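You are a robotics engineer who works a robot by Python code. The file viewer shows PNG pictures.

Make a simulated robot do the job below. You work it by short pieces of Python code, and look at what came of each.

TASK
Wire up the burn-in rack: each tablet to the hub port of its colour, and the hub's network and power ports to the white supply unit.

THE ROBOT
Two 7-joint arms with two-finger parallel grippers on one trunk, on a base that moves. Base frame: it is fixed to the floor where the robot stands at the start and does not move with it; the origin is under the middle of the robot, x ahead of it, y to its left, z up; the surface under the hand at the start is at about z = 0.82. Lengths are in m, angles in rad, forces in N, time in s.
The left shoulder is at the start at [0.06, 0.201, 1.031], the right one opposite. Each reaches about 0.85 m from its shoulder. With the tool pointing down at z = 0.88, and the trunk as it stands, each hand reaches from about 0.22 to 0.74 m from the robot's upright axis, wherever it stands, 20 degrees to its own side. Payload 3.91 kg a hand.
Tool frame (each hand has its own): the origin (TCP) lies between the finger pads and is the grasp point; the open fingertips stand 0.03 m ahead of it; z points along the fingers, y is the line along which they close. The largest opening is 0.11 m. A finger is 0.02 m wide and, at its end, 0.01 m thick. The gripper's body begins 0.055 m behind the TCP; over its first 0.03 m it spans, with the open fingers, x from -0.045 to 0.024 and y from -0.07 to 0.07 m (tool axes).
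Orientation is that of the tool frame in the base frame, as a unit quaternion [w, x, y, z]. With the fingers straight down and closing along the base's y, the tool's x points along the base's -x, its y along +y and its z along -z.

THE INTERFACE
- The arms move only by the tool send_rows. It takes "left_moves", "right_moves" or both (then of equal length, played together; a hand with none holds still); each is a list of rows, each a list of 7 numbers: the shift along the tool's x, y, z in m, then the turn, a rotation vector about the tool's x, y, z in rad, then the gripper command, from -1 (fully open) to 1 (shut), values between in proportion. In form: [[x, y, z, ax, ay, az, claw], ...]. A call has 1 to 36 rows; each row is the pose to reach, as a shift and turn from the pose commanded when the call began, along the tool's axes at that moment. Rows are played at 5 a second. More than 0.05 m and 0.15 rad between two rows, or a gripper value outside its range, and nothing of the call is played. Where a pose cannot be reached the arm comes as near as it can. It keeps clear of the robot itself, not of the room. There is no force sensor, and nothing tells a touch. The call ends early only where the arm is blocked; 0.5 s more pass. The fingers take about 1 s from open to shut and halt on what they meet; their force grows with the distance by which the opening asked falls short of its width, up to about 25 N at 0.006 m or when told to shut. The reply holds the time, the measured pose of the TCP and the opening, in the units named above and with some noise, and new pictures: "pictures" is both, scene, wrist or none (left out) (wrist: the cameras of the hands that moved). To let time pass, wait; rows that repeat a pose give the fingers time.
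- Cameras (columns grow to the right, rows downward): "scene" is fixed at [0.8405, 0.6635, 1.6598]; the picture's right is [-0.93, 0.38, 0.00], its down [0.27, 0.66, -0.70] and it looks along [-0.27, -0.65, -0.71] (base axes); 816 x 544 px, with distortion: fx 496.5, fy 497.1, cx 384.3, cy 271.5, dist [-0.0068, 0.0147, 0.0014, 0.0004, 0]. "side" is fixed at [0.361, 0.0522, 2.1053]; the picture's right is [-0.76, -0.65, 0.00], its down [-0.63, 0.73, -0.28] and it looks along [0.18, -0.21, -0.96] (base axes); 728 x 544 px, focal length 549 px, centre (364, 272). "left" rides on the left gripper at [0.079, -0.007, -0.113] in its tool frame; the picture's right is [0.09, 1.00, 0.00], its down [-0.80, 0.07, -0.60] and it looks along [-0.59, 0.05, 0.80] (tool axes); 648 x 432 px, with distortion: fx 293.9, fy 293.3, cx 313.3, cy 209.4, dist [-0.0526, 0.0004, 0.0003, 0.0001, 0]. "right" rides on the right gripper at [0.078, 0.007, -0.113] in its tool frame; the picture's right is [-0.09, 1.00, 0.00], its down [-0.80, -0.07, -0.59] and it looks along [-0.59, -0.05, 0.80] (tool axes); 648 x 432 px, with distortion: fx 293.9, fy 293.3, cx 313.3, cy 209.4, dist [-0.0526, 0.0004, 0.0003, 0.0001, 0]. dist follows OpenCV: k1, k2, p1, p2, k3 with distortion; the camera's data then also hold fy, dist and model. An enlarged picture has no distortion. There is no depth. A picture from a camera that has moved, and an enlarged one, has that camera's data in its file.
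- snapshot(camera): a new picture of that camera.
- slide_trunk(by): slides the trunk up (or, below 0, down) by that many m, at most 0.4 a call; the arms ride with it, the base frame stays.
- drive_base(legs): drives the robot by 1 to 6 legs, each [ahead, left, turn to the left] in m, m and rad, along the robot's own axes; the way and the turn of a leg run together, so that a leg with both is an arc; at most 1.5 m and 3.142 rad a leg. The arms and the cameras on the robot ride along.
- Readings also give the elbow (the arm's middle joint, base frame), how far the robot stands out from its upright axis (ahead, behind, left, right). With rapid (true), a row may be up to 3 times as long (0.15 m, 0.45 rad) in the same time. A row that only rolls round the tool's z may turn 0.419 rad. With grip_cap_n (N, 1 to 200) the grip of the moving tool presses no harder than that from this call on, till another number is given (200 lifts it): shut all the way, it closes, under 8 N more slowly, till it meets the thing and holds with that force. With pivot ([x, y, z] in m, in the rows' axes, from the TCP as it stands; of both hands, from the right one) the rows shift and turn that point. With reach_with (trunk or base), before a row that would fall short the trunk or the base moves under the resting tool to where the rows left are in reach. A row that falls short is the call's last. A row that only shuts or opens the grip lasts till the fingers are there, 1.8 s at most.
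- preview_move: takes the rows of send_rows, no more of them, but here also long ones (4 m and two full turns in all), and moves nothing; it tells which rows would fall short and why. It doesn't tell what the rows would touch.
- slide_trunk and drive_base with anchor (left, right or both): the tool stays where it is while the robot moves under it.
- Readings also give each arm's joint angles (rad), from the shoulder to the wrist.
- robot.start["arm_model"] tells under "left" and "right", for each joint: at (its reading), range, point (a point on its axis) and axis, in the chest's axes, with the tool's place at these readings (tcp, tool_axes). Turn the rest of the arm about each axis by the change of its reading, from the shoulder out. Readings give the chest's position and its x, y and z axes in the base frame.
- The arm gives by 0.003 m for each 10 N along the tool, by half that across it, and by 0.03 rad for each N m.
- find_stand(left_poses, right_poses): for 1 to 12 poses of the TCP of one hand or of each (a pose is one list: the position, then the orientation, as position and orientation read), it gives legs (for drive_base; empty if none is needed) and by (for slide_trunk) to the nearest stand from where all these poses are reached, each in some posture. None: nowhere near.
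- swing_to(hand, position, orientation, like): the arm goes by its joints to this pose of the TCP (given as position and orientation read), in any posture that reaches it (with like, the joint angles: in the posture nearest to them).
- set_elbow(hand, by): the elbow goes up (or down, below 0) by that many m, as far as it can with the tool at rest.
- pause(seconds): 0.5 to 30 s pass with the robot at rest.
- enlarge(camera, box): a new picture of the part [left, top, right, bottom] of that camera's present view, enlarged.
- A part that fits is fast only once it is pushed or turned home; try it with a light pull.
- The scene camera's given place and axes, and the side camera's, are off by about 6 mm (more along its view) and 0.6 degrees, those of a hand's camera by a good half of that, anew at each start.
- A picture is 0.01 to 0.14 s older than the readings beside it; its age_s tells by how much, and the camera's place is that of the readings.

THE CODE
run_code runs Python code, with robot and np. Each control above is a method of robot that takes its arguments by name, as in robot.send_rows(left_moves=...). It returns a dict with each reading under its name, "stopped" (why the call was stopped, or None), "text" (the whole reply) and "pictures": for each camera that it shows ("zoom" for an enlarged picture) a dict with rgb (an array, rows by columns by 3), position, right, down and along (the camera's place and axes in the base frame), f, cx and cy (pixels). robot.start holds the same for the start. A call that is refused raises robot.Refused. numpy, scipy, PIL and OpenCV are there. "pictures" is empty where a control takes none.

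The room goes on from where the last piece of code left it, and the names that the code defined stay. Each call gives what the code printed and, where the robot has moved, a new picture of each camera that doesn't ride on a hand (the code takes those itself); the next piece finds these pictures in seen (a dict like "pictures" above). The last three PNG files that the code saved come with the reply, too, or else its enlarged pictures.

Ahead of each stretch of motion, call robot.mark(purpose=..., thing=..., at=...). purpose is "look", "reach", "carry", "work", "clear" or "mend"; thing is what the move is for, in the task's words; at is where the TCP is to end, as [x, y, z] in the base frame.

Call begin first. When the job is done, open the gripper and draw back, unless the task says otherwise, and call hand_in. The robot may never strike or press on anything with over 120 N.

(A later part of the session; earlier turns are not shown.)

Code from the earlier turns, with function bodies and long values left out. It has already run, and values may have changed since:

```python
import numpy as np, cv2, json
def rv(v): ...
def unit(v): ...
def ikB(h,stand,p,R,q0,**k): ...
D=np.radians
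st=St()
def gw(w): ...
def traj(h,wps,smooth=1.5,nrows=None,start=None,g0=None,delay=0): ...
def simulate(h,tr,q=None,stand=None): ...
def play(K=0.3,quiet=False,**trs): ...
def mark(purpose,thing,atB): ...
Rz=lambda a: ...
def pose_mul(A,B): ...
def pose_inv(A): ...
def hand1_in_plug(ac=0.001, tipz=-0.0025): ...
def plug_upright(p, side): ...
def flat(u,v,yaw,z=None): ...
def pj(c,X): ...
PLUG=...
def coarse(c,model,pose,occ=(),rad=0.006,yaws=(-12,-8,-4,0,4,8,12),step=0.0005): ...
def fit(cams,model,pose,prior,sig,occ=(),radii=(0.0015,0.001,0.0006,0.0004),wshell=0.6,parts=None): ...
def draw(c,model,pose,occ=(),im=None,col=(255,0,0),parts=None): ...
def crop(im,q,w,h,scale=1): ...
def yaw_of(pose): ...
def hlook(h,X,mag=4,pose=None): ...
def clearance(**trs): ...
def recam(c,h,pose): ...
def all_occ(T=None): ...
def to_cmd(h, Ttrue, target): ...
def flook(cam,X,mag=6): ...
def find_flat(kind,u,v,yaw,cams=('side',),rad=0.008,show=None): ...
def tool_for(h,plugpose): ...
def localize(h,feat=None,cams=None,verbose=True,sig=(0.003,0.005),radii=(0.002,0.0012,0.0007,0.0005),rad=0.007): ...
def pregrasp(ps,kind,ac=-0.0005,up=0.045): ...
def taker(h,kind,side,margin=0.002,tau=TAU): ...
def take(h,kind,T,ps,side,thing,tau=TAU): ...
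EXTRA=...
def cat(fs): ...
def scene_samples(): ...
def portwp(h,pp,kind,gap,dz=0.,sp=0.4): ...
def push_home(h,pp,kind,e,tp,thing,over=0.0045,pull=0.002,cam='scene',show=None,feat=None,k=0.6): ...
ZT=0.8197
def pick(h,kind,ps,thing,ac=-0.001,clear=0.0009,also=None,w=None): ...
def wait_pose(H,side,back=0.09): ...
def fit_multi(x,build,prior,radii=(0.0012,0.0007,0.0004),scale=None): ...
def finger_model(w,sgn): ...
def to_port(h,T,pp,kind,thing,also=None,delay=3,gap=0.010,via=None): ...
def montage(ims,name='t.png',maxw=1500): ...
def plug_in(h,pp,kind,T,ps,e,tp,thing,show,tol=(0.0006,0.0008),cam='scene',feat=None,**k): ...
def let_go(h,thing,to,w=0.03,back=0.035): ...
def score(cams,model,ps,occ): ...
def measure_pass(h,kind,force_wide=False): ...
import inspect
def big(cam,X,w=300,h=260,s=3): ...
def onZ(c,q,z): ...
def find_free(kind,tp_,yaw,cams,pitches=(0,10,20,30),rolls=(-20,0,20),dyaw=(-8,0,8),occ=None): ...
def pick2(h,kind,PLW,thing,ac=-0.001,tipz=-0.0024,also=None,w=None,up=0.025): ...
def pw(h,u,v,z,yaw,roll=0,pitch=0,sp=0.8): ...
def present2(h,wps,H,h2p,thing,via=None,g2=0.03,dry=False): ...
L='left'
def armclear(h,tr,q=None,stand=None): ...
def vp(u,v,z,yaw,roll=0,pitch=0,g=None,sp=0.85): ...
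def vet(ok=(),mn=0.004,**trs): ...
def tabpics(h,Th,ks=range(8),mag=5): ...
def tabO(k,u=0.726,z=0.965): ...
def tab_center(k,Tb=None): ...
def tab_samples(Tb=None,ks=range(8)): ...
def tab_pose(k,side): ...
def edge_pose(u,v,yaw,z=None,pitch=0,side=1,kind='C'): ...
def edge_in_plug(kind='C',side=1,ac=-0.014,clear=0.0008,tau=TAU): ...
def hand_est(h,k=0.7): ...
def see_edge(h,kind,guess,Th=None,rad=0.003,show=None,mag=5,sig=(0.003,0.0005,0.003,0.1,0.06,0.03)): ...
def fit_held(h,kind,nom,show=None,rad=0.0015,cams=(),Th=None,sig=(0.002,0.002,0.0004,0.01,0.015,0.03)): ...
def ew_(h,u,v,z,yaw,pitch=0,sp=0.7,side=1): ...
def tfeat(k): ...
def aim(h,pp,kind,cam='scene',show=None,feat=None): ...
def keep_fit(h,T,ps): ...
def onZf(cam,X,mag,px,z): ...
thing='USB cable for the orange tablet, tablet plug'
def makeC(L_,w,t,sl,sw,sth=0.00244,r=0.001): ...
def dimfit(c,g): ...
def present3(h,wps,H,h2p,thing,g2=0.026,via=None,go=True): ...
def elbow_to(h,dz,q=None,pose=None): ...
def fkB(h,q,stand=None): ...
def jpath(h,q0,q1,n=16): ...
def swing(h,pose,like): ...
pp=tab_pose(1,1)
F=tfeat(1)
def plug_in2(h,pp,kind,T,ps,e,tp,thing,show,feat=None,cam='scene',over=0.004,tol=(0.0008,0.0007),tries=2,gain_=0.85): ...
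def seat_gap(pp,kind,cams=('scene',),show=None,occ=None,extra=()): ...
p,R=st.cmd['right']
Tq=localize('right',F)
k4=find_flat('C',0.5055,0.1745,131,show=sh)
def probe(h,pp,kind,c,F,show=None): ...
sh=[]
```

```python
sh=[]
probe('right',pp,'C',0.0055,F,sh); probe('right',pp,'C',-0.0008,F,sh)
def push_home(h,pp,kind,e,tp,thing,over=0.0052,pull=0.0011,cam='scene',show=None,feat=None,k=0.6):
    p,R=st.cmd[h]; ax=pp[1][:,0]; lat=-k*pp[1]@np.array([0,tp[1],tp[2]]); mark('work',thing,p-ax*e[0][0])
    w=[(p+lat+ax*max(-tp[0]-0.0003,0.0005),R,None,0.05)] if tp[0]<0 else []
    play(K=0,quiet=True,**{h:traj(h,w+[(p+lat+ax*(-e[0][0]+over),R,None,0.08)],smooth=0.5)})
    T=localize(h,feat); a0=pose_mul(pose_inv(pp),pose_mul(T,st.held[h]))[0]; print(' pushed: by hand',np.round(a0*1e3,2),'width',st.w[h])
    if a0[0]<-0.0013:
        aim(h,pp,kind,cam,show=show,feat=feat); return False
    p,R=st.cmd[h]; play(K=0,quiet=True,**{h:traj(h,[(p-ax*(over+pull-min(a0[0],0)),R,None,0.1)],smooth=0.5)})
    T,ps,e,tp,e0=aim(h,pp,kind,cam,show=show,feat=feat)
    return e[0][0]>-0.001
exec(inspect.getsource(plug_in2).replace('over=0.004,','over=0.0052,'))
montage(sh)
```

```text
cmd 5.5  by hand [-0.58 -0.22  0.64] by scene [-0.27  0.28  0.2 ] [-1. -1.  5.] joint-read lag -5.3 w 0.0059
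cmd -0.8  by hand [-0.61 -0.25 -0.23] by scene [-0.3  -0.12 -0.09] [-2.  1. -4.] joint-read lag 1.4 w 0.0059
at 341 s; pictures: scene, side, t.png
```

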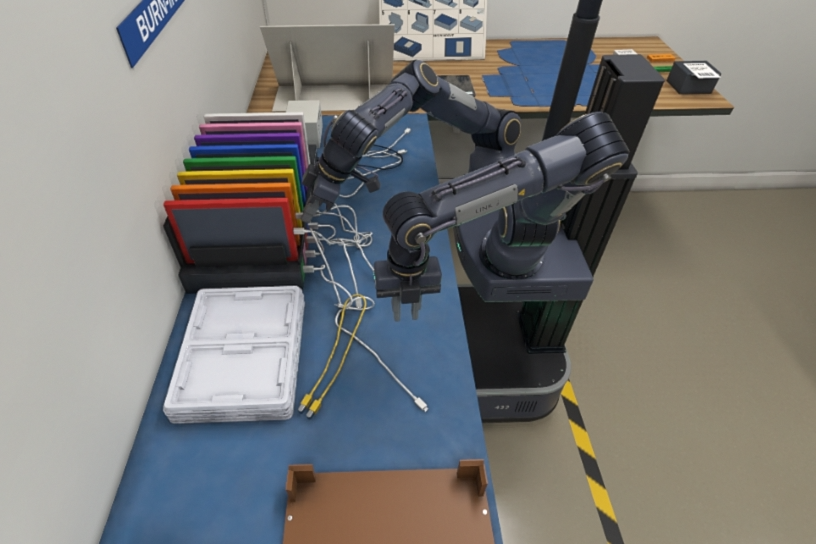

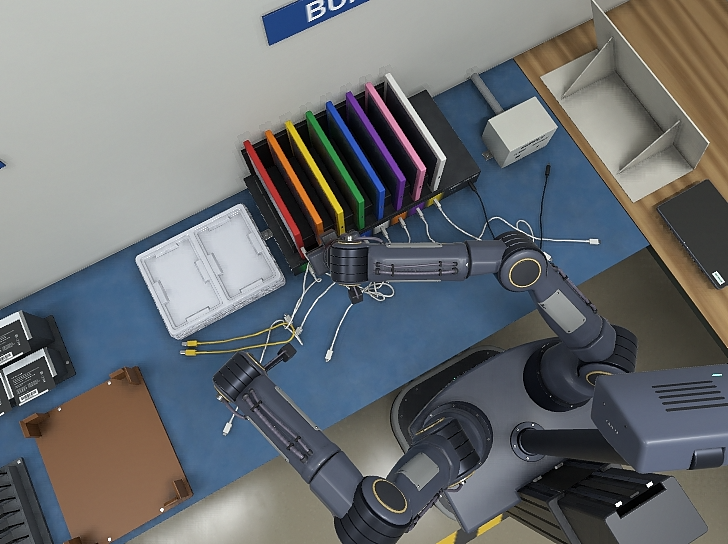

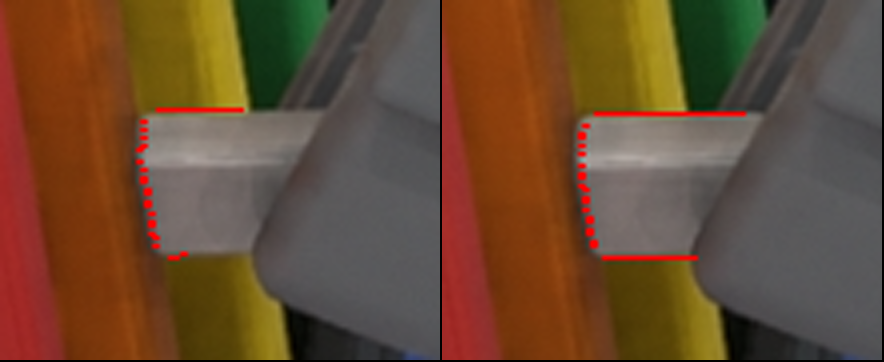

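```python
H=plug_upright([0.585,-0.13,0.97],1)
tg=pregrasp(k4,'C',0.0); pk=(tg[0]-[0,0,0.045],tg[1])
trL=traj(L,[(tg[0],tg[1],gw(0.022))]); s_=simulate(L,trL); print('rows',s_)
hold=(np.array([0,0,0.0274]),pose_inv(hand1_in_plug())[1]); st.held[L]=hold
y0=yaw_of(k4); wps=[pw(L,0.507,0.174,0.848,y0,0,0,0.4),pw(L,0.55,0.155,0.91,92),pw(L,0.578,0.08,0.955,48,-18),pw(L,0.585,-0.03,0.968,13,-58),tool_for(L,H)+(None,0.7)]
trC=traj(L,wps,start=pk); 
def trace(h,tr,q,step=4):
    for i,(p,R,g) in enumerate(tr):
        q,e_,P=ikB(h,st.stand,p,R,q,n=20)
        if i%step==0 or i==len(tr)-1: print('  ',i,np.round(q,2),np.round(P[3],2),round(e_,3))
    return q
trace(L,trC,s_['q'])
for like in ([1.0,0.25,0.6,1.95,-0.4,1.0,2.3],[0.6,0.25,0.3,1.95,-0.3,1.0,2.3]):
    q1,e_,P=ikB(L,st.stand,*tg,like,n=40,null=0); print('like',np.round(q1,2),np.round(P[3],2)); trace(L,trC,q1,6)
st.held.pop(L)
```

```text
rows {'rows': 7, 'err': np.float64(0.0), 'margin': np.float64(0.56), 'dq': np.float64(0.22), 'q': array([ 1.28,  0.15,  1.19,  1.96, -0.54,  1.15,  2.44])}
   0 [ 1.22  0.26  1.13  2.02 -0.68  1.08  2.56] [0.24 0.24 1.21] 0.0
   4 [ 1.2   0.26  1.23  1.9  -0.64  1.23  2.29] [0.24 0.24 1.21] 0.0
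   8 [ 1.12  0.35  1.31  1.77 -0.69  1.4   1.96] [0.26 0.26 1.19] 0.0
   12 [ 1.21  0.36  1.5   1.79 -0.67  1.32  1.64] [0.25 0.27 1.19] 0.0
   16 [ 1.24  0.45  1.68  1.8  -0.69  1.28  1.37] [0.26 0.29 1.17] 0.0
   20 [ 1.27  0.69  1.8   1.86 -0.66  1.13  1.17] [0.27 0.34 1.1 ] 0.0
   24 [ 1.19  0.98  1.82  1.88 -0.64  1.03  0.93] [0.31 0.36 1.02] 0.0
   28 [ 1.08  1.27  1.77  1.91 -0.62  0.89  0.77] [0.36 0.36 0.93] 0.0
   32 [ 0.97  1.55  1.74  1.89 -0.61  0.81  0.61] [0.4  0.32 0.84] 0.0
like [ 0.86  0.08  0.71  1.96 -0.45  1.11  2.36] [0.23 0.19 1.24]
   0 [ 0.85  0.16  0.69  2.02 -0.54  1.    2.43] [0.24 0.21 1.23] 0.0
   6 [ 0.81  0.17  0.79  1.83 -0.5   1.23  1.97] [0.25 0.21 1.23] 0.0
   12 [ 0.84  0.12  0.92  1.79 -0.4   1.18  1.4 ] [0.24 0.2  1.24] 0.0
   18 [ 0.97  0.06  1.    1.83 -0.01  1.01  0.69] [0.22 0.18 1.24] 0.0
   24 [1.07 0.28 1.11 1.88 0.41 0.94 0.02] [0.25 0.24 1.21] 0.0
   30 [ 0.94  0.81  1.18  1.9   0.54  0.8  -0.29] [0.35 0.32 1.08] 0.0
   32 [ 0.9   0.93  1.19  1.89  0.55  0.79 -0.35] [0.38 0.32 1.05] 0.0
like [ 0.51  0.07  0.34  1.96 -0.42  1.1   2.33] [0.23 0.18 1.24]
   0 [ 0.52  0.14  0.32  2.02 -0.47  0.97  2.37] [0.25 0.19 1.24] 0.0
   6 [ 0.48  0.13  0.41  1.83 -0.43  1.2   1.91] [0.25 0.19 1.24] 0.0
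   12 [ 0.47  0.09  0.51  1.79 -0.34  1.16  1.35] [0.23 0.18 1.24] 0.0
   18 [0.53 0.04 0.54 1.83 0.03 1.01 0.65] [0.22 0.18 1.25] 0.0
   24 [ 0.64  0.17  0.57  1.88  0.61  1.01 -0.15] [0.26 0.2  1.23] 0.0
   30 [ 0.65  0.56  0.71  1.9   0.94  1.03 -0.6 ] [0.35 0.25 1.16] 0.0
   32 [ 0.64  0.66  0.74  1.89  0.98  1.04 -0.68] [0.38 0.26 1.14] 0.0
at 341 s; pictures: none, as the robot has not moved
```

```python
trR=let_go('right',thing,[wait_pose(H,1,0.07)[:2]+(gw(0.026),)],w=0.022); st.held.pop('right',None)
thing='USB cable for the white tablet, tablet plug'
trL=traj(L,[(tg[0],tg[1],gw(0.022),0.8)],delay=5)
assert vet(left=trL,right=trR)
mark('reach',thing,pk[0]); play(K=0,left=trL,right=trR)
sh=[]
c=hlook(L,k4[0],4.5); c=recam(c,L,hand_est(L)); c['step']=3
p4=find_free('C',k4[0]+k4[1][:,0]*0.0065,yaw_of(k4),[c,flook('scene',k4[0])],pitches=(0,10),rolls=(0,),dyaw=(0,))
montage([draw(c,PLUG['C'],p4),crop(draw(flook('scene',k4[0]),PLUG['C'],p4),pj(flook('scene',k4[0]),p4[0])[0],140,140,3)])
```

```text
{'left': (13, 0.0, 0.56, 0.19, array([ 1.27,  0.15,  1.18,  1.96, -0.54,  1.15,  2.44])), 'right': (9, 0.0, 0.5, 0.19, array([-0.25,  0.37,  0.93,  1.73, -0.93,  1.4 ,  1.34]))} {'r:tablets': (0.0094, 0)} {'left': {}, 'right': {}} every row is in reach
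t=345.4 left at [0.5047 0.1751 0.8942] err mm [-0.6 -0.  -1.5] mrad [ 0.5  1.9 -0.2] w 0.0226 q [ 1.27  0.14  1.18  1.96 -0.53  1.15  2.43]
t=345.4 right at [ 0.5178 -0.1325  1.0495] err mm [-1.  -2.5  1.1] mrad [-0.1 -0.9 -0.8] w 0.0257 q [-0.24  0.36  0.93  1.73 -0.92  1.4   1.33]
 2.54 [0.5075 0.1746 0.8262] yaw 132.4 pitch(down) 12.2 roll 0.7 [149, 14] [0.38, 1.02]
 2.47 [0.5075 0.1746 0.8261] yaw 132.4 pitch(down) 12.1 roll 0.6 [149, 16] [0.32, 1.07]
at 345 s; pictures: scene, side, t.png
```

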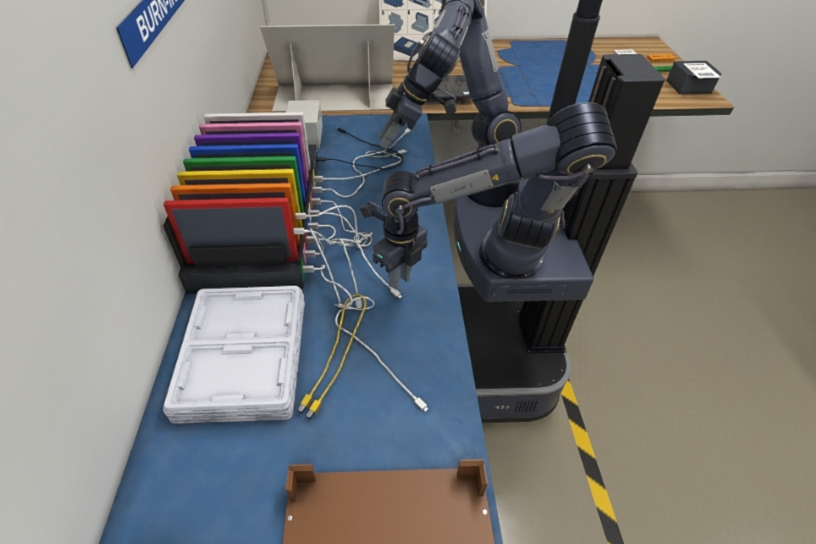

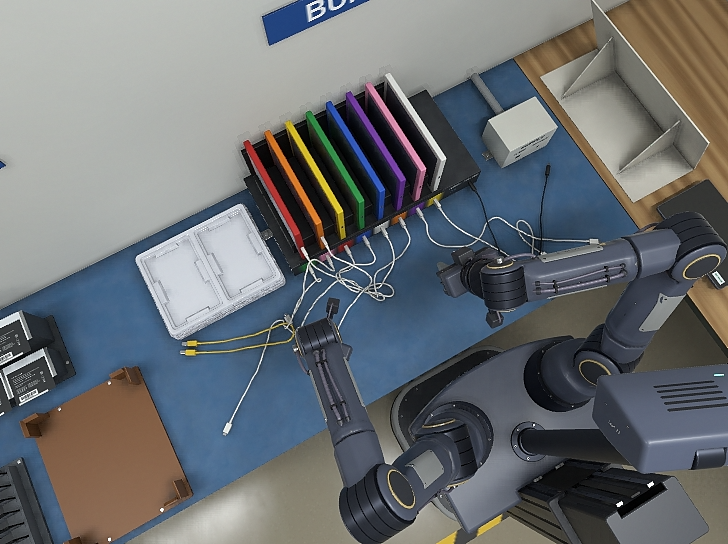

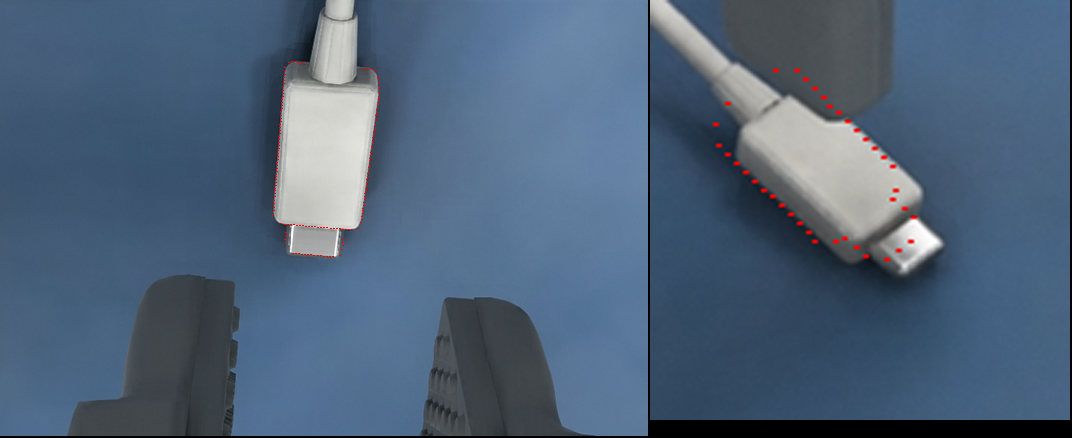

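```python
def see_rest(h,kind,guess,show=None,rad=0.003,pitches=(0,10),mag=4.5,roll=0.05):
    """a plug that lies about flat with its nose on the bench, by the hand camera"""
    m=PLUG[kind]; Th=hand_est(h); occ=all_occ({**st.cmd,h:Th}); c=recam(hlook(h,guess[0]-guess[1][:,0]*0.006,mag),h,Th); c['step']=3
    g0=coarse(c,m,flat(guess[0][0],guess[0][1],D(yaw_of(guess)),ZT+m['t']/2),occ,rad=rad); out=[]
    for pt in pitches:
        g=(g0[0],Rz(yaw_of(g0))@rv([0,D(pt),0]))
        for it in range(2):
            ps,info=fit([c],m,g,g,[0.003,0.003,0.001,roll,0.15,0.1],occ,wshell=1.0); pit=max(0,-np.arcsin(ps[1][2,0]))
            z=ZT+max(m['t']/2*np.cos(pit),m['sl']*np.sin(pit)+m['st']/2*np.cos(pit)-0.0003); d=ps[0]-c['C']; pz=c['C']+d*(z-c['C'][2])/d[2]; g=(pz,ps[1])
        out.append((score([c],m,ps,occ),ps,pz,pit,info))
    s_,ps,pz,pit,info=max(out,key=lambda t:t[0]); print(' rests at',np.round(pz,4),'yaw %.1f pitch %.1f roll %.1f'%(yaw_of(ps),np.degrees(pit),np.degrees(np.arctan2(ps[1][2,1],ps[1][2,2]))),info['n'],info['med'],round(s_,2))
    if show is not None: show.append(crop(draw(c,m,ps,occ),[324,216],400,432))
    return pz,yaw_of(ps),np.degrees(pit)
def pick_rest(h,kind,pz,yaw,pit,thing,ac=0.0,also=None,w=None):
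    m=PLUG[kind]; pit=D(pit if pit>4 else 0); PLW=(pz,Rz(yaw)@rv([0,pit,0]))
    tipz=(ZT+0.0007-pz[2]+(ac+0.009)*np.sin(pit))/np.cos(pit); print(' tipz',round(tipz*1e3,1))
    return pick2(h,kind,PLW,thing,ac=ac,tipz=tipz,also=also,w=w)
sh=[]
pz,yw,pit=see_rest(L,'C',k4,show=sh)
im=pick_rest(L,'C',pz,yw,min(pit,8),thing)
montage(sh+[im])
```

```text
rests at [0.5065 0.1755 0.8231] yaw 132.3 pitch 11.2 roll 0.2 [150] [0.23] 1.72
 tipz -1.5
  {'l:table': (0.0003, 5)}
 before closing, in tool [-0.8  0.8 27.5] [139] [0.27] meas-cmd [-0.3 -0.6  0.3]
 in tool [ 0.0551  0.     27.0908] mrad [-19.  37.  -4.] [91] [0.26] w 0.0114
at 348 s; pictures: scene, side, t.png
```

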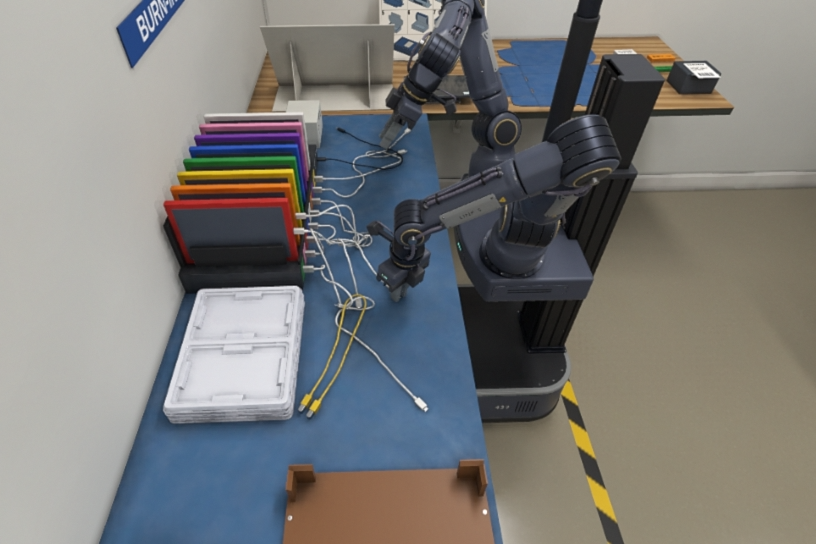

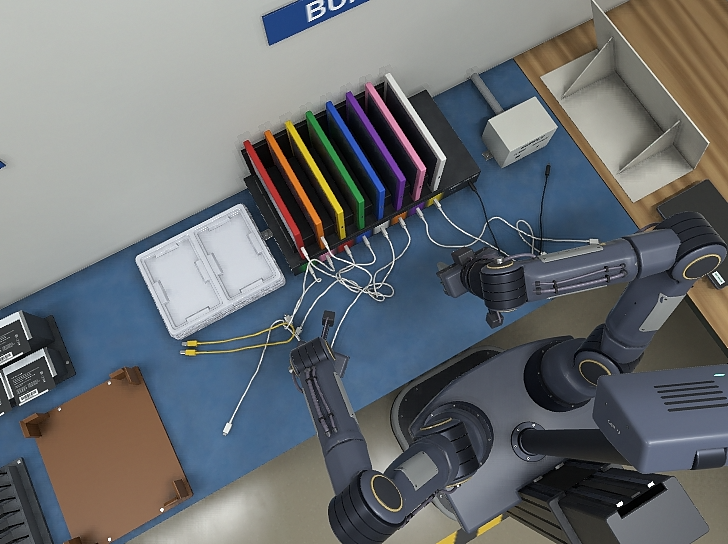

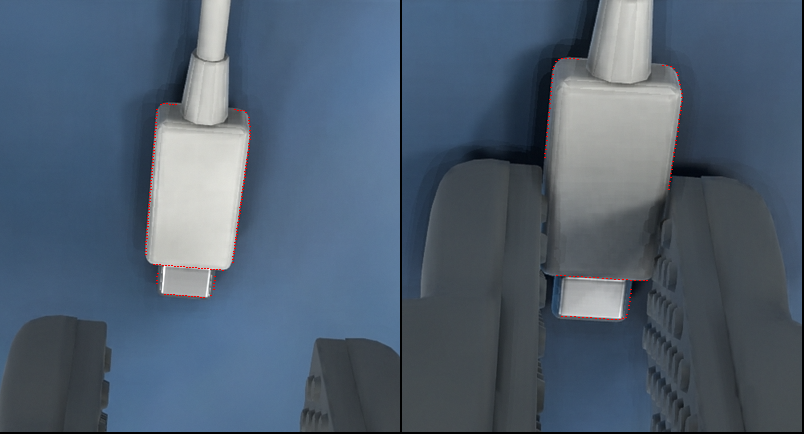

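```python
H=plug_upright([0.575,-0.13,0.99],1); h2p=taker(L,'C',1); tgt=tool_for(L,H)
wps=[pw(L,0.508,0.175,0.85,132,0,8,0.4),pw(L,0.535,0.165,0.915,105),pw(L,0.56,0.10,0.965,58,-14),pw(L,0.572,-0.02,0.988,16,-55),tgt+(None,0.7)]
trC=traj(L,wps); print(np.round(st.q[L],2)); trace(L,trC,st.q[L])
t0=traj(L,wps[:2]); q0=simulate(L,t0)['q']
q1,e_,P=ikB(L,st.stand,*tgt,[0.9,0.9,1.15,1.89,0.55,0.8,-0.35],n=30,null=0); print(np.round(q1,2),np.round(P[3],2))
J=jpath(L,q0,q1)
for p,R,P in J[::2]:
    pl=pose_mul((p,R),st.held[L]); print('   ',np.round(pl[0],3),'yaw %.0f pitch %.0f'%(yaw_of(pl),np.degrees(np.arcsin(pl[1][2,0]))),'z_tool',np.round(R[:,2],2),'elbow',np.round(P[3],2))
print(clearance(left=[(p,R,1.0) for p,R,P in J]))
```

```text
[ 1.38  0.2   1.16  2.05 -0.51  0.92  2.34]
   0 [ 1.38  0.19  1.17  2.05 -0.5   0.93  2.34] [0.22 0.23 1.22] 0.0
   4 [ 1.29  0.19  1.26  1.88 -0.52  1.2   2.16] [0.22 0.23 1.22] 0.0
   8 [ 1.24  0.21  1.37  1.8  -0.57  1.32  1.87] [0.23 0.23 1.22] 0.0
   12 [ 1.38  0.22  1.6   1.8  -0.53  1.27  1.51] [0.22 0.23 1.22] 0.0
   16 [ 1.45  0.39  1.81  1.83 -0.54  1.19  1.28] [0.22 0.28 1.18] 0.0
   20 [ 1.37  0.65  1.86  1.88 -0.53  1.07  1.07] [0.25 0.33 1.12] 0.0
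   24 [ 1.23  0.93  1.83  1.9  -0.51  0.97  0.85] [0.3  0.36 1.03] 0.0
   28 [ 1.07  1.24  1.75  1.93 -0.49  0.8   0.7 ] [0.36 0.35 0.94] 0.0
   31 [ 0.98  1.45  1.72  1.91 -0.49  0.76  0.57] [0.39 0.33 0.87] 0.0
[ 0.91  0.87  1.22  1.91  0.6   0.79 -0.34] [0.37 0.32 1.06]
    [0.534 0.165 0.913] yaw 105 pitch -0 z_tool [-0.01 -0.   -1.  ] elbow [0.24 0.24 1.21]
    [0.54  0.113 0.901] yaw 87 pitch -13 z_tool [-0.01 -0.23 -0.97] elbow [0.25 0.26 1.2 ]
    [0.543 0.062 0.898] yaw 69 pitch -25 z_tool [-0.02 -0.44 -0.9 ] elbow [0.27 0.27 1.18]
    [0.546 0.015 0.905] yaw 49 pitch -32 z_tool [-0.04 -0.62 -0.79] elbow [0.28 0.29 1.16]
    [ 0.548 -0.027  0.919] yaw 29 pitch -33 z_tool [-0.06 -0.77 -0.64] elbow [0.3  0.3  1.15]
    [ 0.552 -0.062  0.937] yaw 13 pitch -28 z_tool [-0.06 -0.88 -0.48] elbow [0.31 0.31 1.13]
    [ 0.557 -0.09   0.957] yaw 3 pitch -19 z_tool [-0.06 -0.95 -0.31] elbow [0.33 0.31 1.11]
    [ 0.565 -0.112  0.975] yaw -1 pitch -9 z_tool [-0.04 -0.99 -0.15] elbow [0.35 0.32 1.09]
    [ 0.575 -0.13   0.99 ] yaw 0 pitch -0 z_tool [ 0. -1.  0.] elbow [0.37 0.32 1.06]
{'hands': (0.028, 16)}
at 348 s; pictures: none, as the robot has not moved
```

```python
def swing_to_H(h,H,like,zmin=0.95):
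    tgt=tool_for(h,H); q1,e_,P=ikB(h,st.stand,*tgt,like,n=30,null=0); J=jpath(h,st.q[h],q1); pl=np.array([pose_mul((p,R),st.held[h])[0] for p,R,P in J]); cl=clearance(**{h:[(p,R,1.0) for p,R,P in J]})
    print(' swing',np.round(st.q[h],2),'->',np.round(q1,2),'plug box',np.round(pl.min(0),3),np.round(pl.max(0),3),cl)
    assert e_<0.001 and pl[:,2].min()>zmin and pl[:,0].max()<0.62 and all(v[0]>0.012 for v in cl.values())
    swing(h,tgt,q1)
def taker_in(h,H,h2p,g2=0.026):
    T2=pose_mul(H,h2p); w=[(T2[0]-T2[1][:,2]*0.06,T2[1],gw(g2),0.8),(T2[0]-T2[1][:,2]*0.035,T2[1],gw(g2),0.5)]
    if np.linalg.norm(st.cmd[h][0]-w[0][0])<0.025: w=w[1:]
    t2=traj(h,w,smooth=1); cl=clearance(**{h:t2}); assert all(v[0]>0.004 for v in cl.values()),cl; play(K=0.15,quiet=True,**{h:t2})
mark('carry',thing,tgt[0]); t1=traj(L,wps[:3]+[pw(L,0.567,0.045,0.985,38,-32)]); assert vet(left=t1); play(K=0,left=t1)
swing_to_H(L,H,[0.9,0.9,1.15,1.89,0.55,0.8,-0.35])
taker_in('right',H,h2p)
T,ps,ims=measure_pass('left','C'); print(st.passok)
montage(ims)
```

```text
{'left': (20, 0.0, 0.61, 0.09, array([ 1.45,  0.49,  1.91,  1.86, -0.56,  1.13,  1.18]))} {'l:table': (0.0058, 0)} {'left': {}} every row is in reach
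t=352.3 left at [0.5594 0.0567 1.0086] err mm [1.2 0.4 0.6] mrad [ 1.9  3.3 -1.5] w 0.0114 q [ 1.45  0.5   1.92  1.86 -0.56  1.14  1.18]
 swing [ 1.45  0.5   1.92  1.86 -0.56  1.14  1.18] -> [ 0.91  0.87  1.22  1.91  0.6   0.79 -0.34] plug box [ 0.547 -0.13   0.98 ] [0.575 0.046 0.997] {'hands': (0.0162, 14)}
swing None [ 0.92  0.87  1.22  1.92  0.61  0.8  -0.35] [-0.5 -0.1  0.4] [-4. -4.  2.]
 loc right n 373 med 0.24 dx [ 0.1 -1.   0.7  4.4  0.1  5.2] sd [0.3  0.18 0.29]
 plug [ 0.5748 -0.131   0.9899] shift in grip mm [-0.2 -0.3 -0.2] mrad [-8.  2.  4.] hand offset [-0.4 -0.9 -0.2] {'n': [67, 63, 61], 'med': [0.17, 0.26, 0.06], 'score': np.float64(4.08), 's2': np.float64(2.0)}
True
at 356 s; pictures: scene, side, t.png
```

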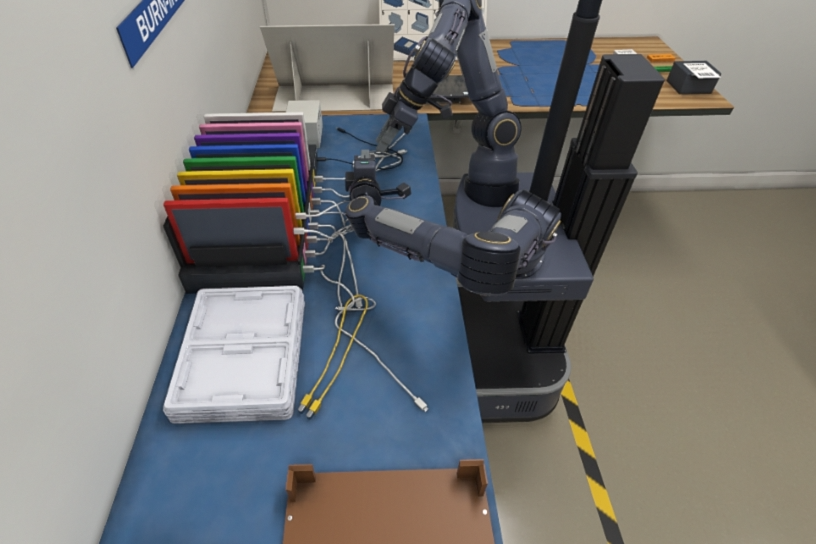

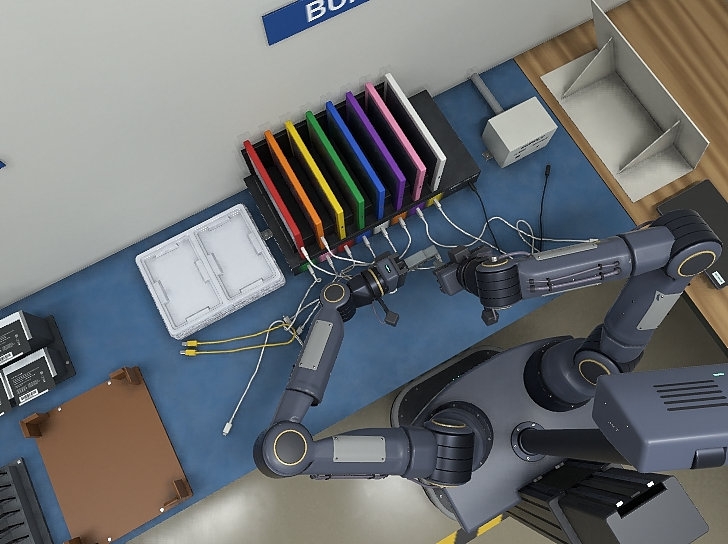

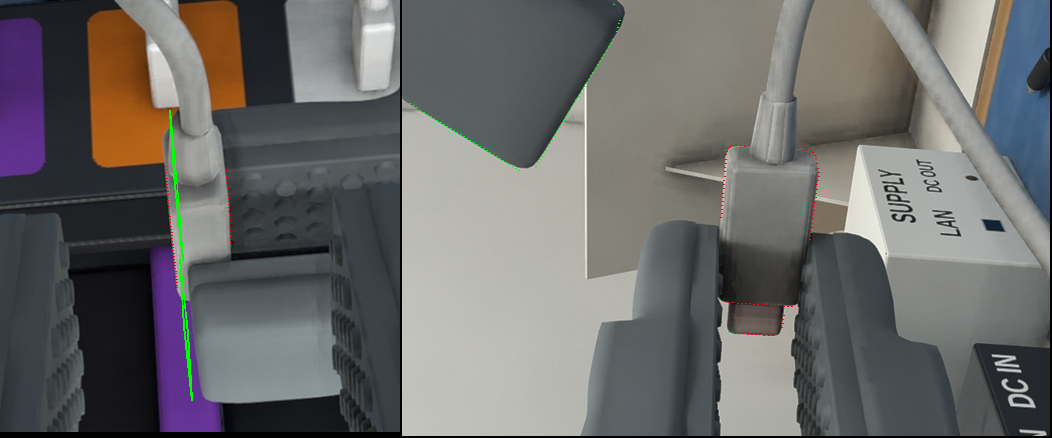

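```python
T,ims=take('left','C',T,ps,1,thing)
pp=tab_pose(7,1); F=cat([tfeat(7)]+EXTRA['hub'][:-1]); p,R=st.cmd['left']; g=gw(0.022)
trL=traj('left',[(p-R[:,2]*0.05,R,None,0.8),vp(0.55,0.05,0.995,15,-60,g=g,sp=1),vp(0.52,0.21,0.975,55,-22,g=g,sp=1),vp(0.50,0.32,0.94,100,0,g=g,sp=1)])
print(simulate('left',trL),armclear('left',trL))
w=to_cmd('right',T['right'],tool_for('right',edge_pose(0.635,-0.20,0,0.982)))
to_port('right',T['right'],pp,'C',thing,also=trL,gap=0.012,via=[(w[0],w[1],None,0.7)])
sh=[]
T,ps,e,tp,e0=aim('right',pp,'C',show=sh,feat=F)
montage(sh+ims+[flook('scene',[0.62,0.0,0.88],3)['rgb'],flook('side',[0.62,0.05,0.86],3)['rgb']],maxw=1600)
```

```text
picker reaches back to -9.8 mm; taker at -19.8, 8.6
t=357.4 right at [ 0.5455 -0.1292  1.0069] err mm [ 1.3  0.7 -0.9] mrad [-0.1  1.9 -0.1] w 0.0260 q [-0.22  0.45  0.89  1.77 -1.02  1.32  1.38]
  taker width 0.0063
 loc right n 247 med 0.24 dx [ 1.  -0.3 -0.2  4.6  6.8  6. ] sd [0.49 0.31 0.57]
  in taker [-16.8296  -0.3104  30.5516] nominal [-17.1729   0.      31.3513] mrad [ -5. -22.  -6.] [59, 67] [0.77, 0.45] 2.09
{'rows': 21, 'err': np.float64(0.1205), 'margin': np.float64(0.01), 'dq': np.float64(0.32), 'q': array([ 2.24, -0.33,  1.57,  1.58,  0.09,  1.3 ,  0.93])} {}
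  {'right': (13, np.float64(0.69), np.float64(0.07)), 'left': (21, np.float64(0.01), np.float64(0.32))} {'hands': (0.0053, 0), 'r:tablets': (0.0182, 20)}
 loc right n 307 med 0.25 dx [ 1.4  0.9 -1.   2.1  4.8 -1.5] sd [0.1  0.05 0.06]
 plug by hand mm [-18.62  -0.63   0.17] by fit [-18.07  -1.42   0.39] tip [-11.57  -1.48   0.36] mrad [-3.  5. -9.] [31, 64] [0.34, 0.29] 3.68
at 365 s; pictures: scene, side, t.png
```

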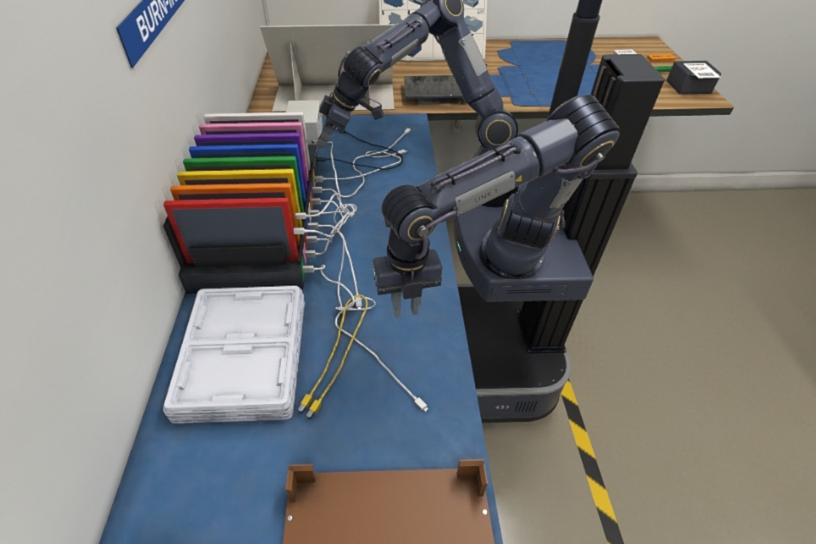

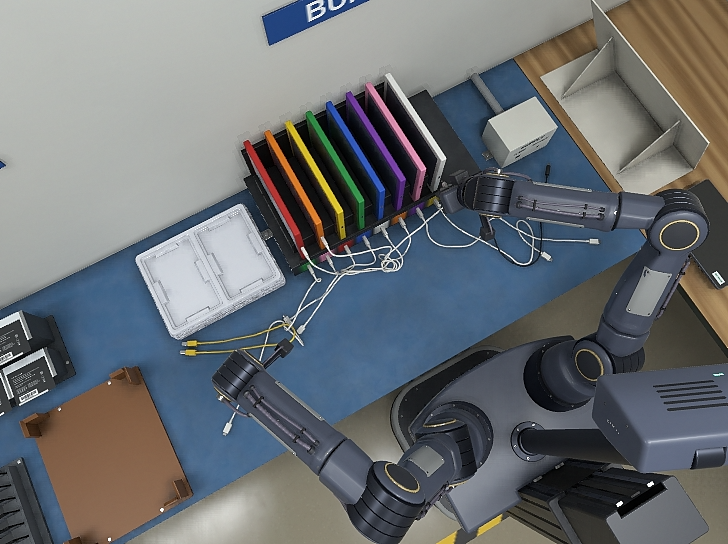

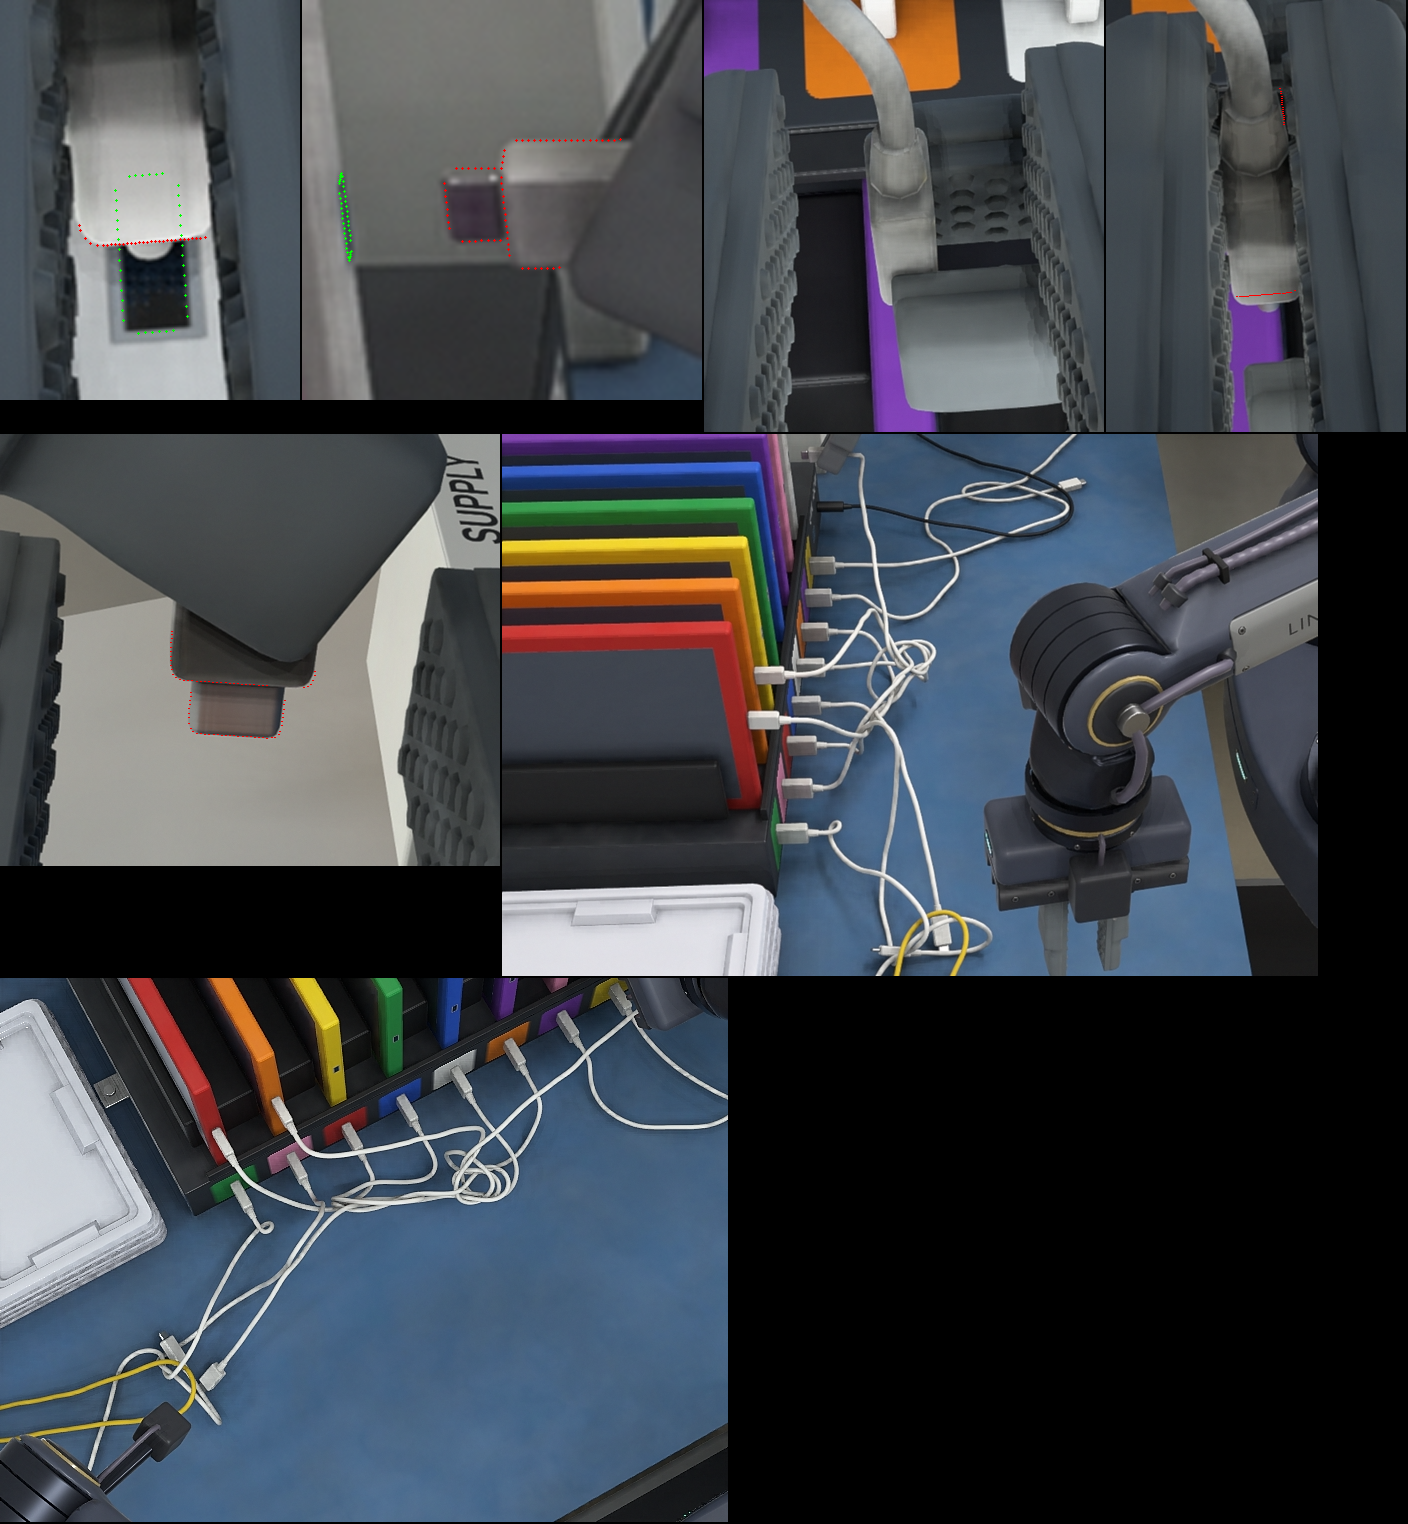

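```python
print(np.round(st.q[L],2)); sh=[]
ok=plug_in2('right',pp,'C',T,ps,e,tp,thing,sh,feat=F)
print(seat_gap(pp,'C'))
X=[0.605,0.205,0.84]
montage(sh+[big('side',X,300,300,2.4),big('scene',X,300,300,2.4)])
```

```text
[ 1.24  0.1   0.79  1.56 -0.39  1.37  1.33]
 loc right n 406 med 0.24 dx [ 0.9  1.3 -0.9  2.3  4.9 -1. ] sd [0.09 0.05 0.05]
 plug by hand mm [-9.24 -0.24  0.35] by fit [-9.48 -0.34  0.32] tip [-2.98 -0.42  0.28] mrad [ -3.   6. -13.] [29, 62] [0.29, 0.41] 3.58
 loc right n 289 med 0.25 dx [-4.6  1.2 -0.7  1.2 15.8 -1. ] sd [0.1  0.06 0.05]
 pushed: by hand [-0.13 -0.1   0.11] width 0.0063
 loc right n 295 med 0.25 dx [ 2.   1.4 -0.9  2.8  2.9 -1.5] sd [0.1  0.06 0.05]
 plug by hand mm [-0.1  -0.06  0.22] by fit [-0.46 -0.12  0.4 ] tip [ 6.04 -0.12  0.36] mrad [-2.  6.  1.] [30, 29] [0.24, 0.22] 3.44
seated True
(array([-0.37, -0.02,  0.  ]), array([-0.,  1., -5.]), [31], [0.21])
at 368 s; pictures: scene, side, t.png
```

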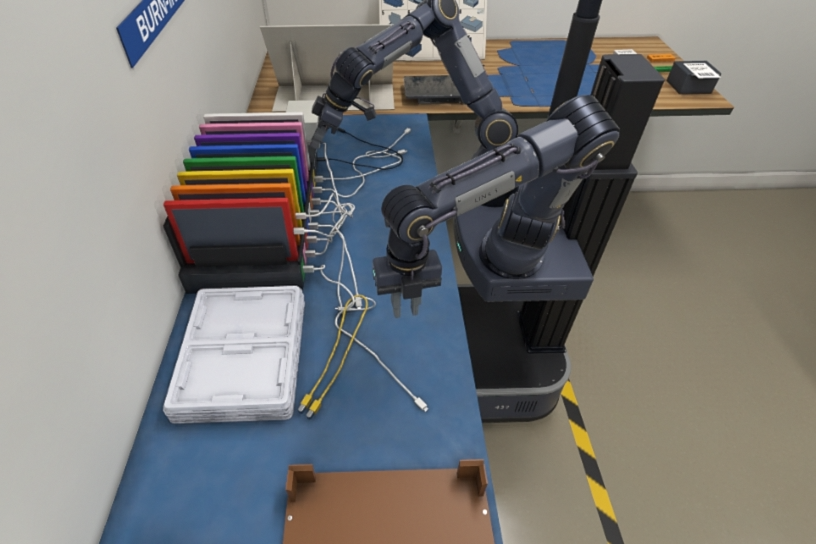

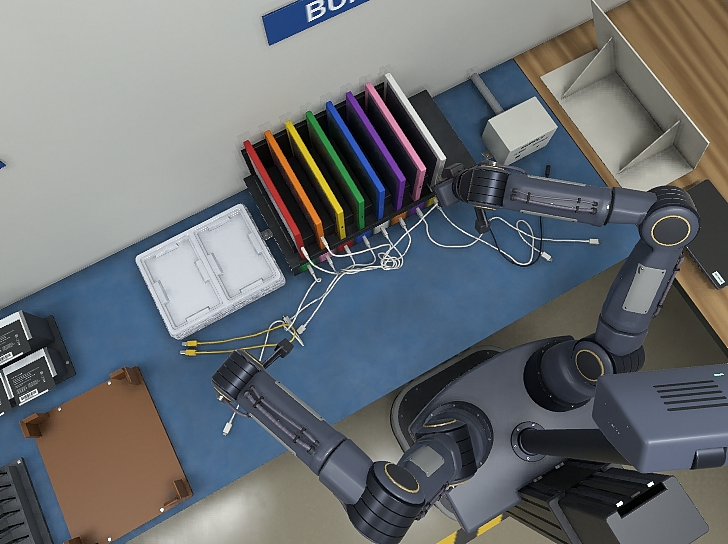

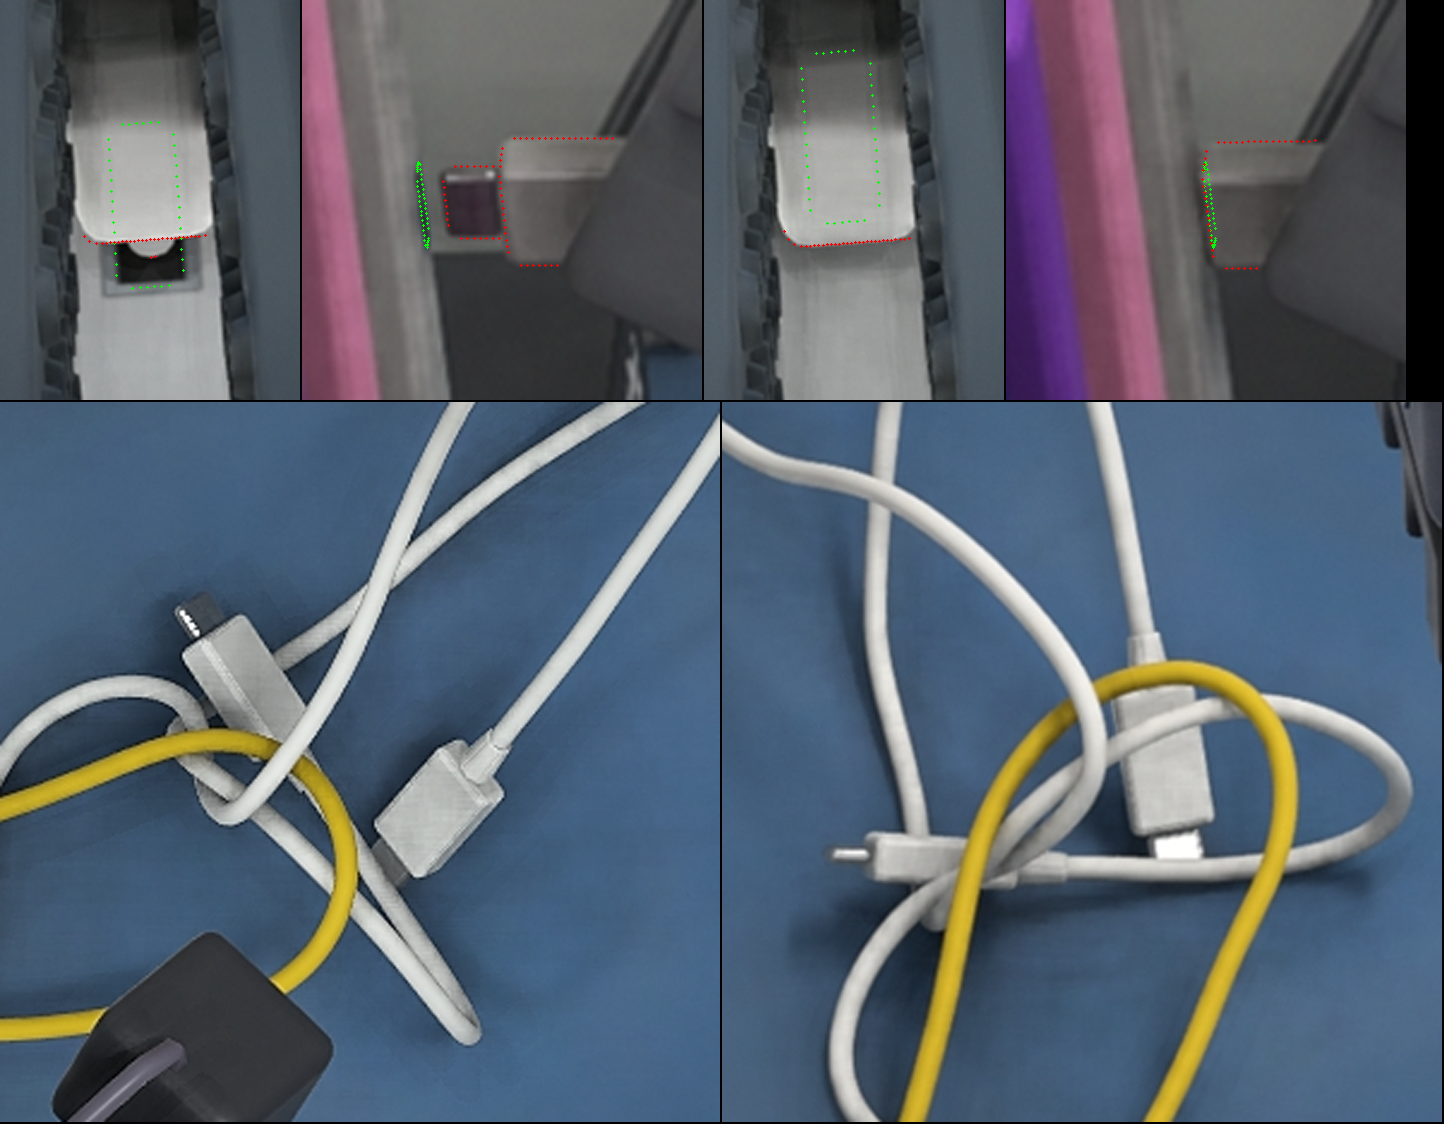

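```python
cD=flook('side',X); cS=flook('scene',X)
def unbig(c,X,px,w,s): q=pj(c,np.array([X]))[0]; return (round(q[0])-w/2+(px[0]+0.5)/s-0.5,round(q[1])-w/2+(px[1]+0.5)/s-0.5)
def triang(obs):
    A=np.zeros((3,3)); b=np.zeros(3)
    for c,q in obs:
        d=unit(c['R']@np.array([(q[0]-c['cx'])/c['f'],(q[1]-c['cy'])/c['f'],1])); M=np.eye(3)-np.outer(d,d); A+=M; b+=M@c['C']
    return np.linalg.solve(A,b)
rel_=triang([(cD,unbig(cD,X,(497,742-402),300,2.4)),(cS,unbig(cS,X,(1143-722,637-402),300,2.4))])
fr_=triang([(cD,unbig(cD,X,(398,852-402),300,2.4)),(cS,unbig(cS,X,(1175-722,830-402),300,2.4))])
d=fr_-rel_; print(rel_,fr_,np.linalg.norm(d),np.degrees(np.arctan2(d[1],d[0])),np.degrees(np.arcsin(-d[2]/np.linalg.norm(d))))
for c in (cD,cS): c['step']=2
k2=find_free('C',fr_+unit(d)*0.0065,np.degrees(np.arctan2(d[1],d[0])),[cD,cS],pitches=(25,35,45),rolls=(-15,0,15),dyaw=(0,))
montage([crop(draw(c,PLUG['C'],k2),pj(c,k2[0]-k2[1][:,0]*0.01)[0],160,160,4) for c in (cD,cS)])
```

```text
[0.5963 0.1842 0.8448] [0.5919 0.2067 0.8262] 0.02960085747553301 101.05512406155484 39.161836545713385
 3.41 [0.5925 0.2053 0.8253] yaw 100.4 pitch(down) 42.3 roll -2.2 [70, 70] [0.25, 0.27]
 3.41 [0.5925 0.2054 0.8253] yaw 100.5 pitch(down) 41.6 roll -2.0 [70, 70] [0.26, 0.24]
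 3.41 [0.5925 0.2053 0.8253] yaw 100.5 pitch(down) 42.0 roll -1.9 [70, 70] [0.24, 0.26]
at 368 s; pictures: t.png
```

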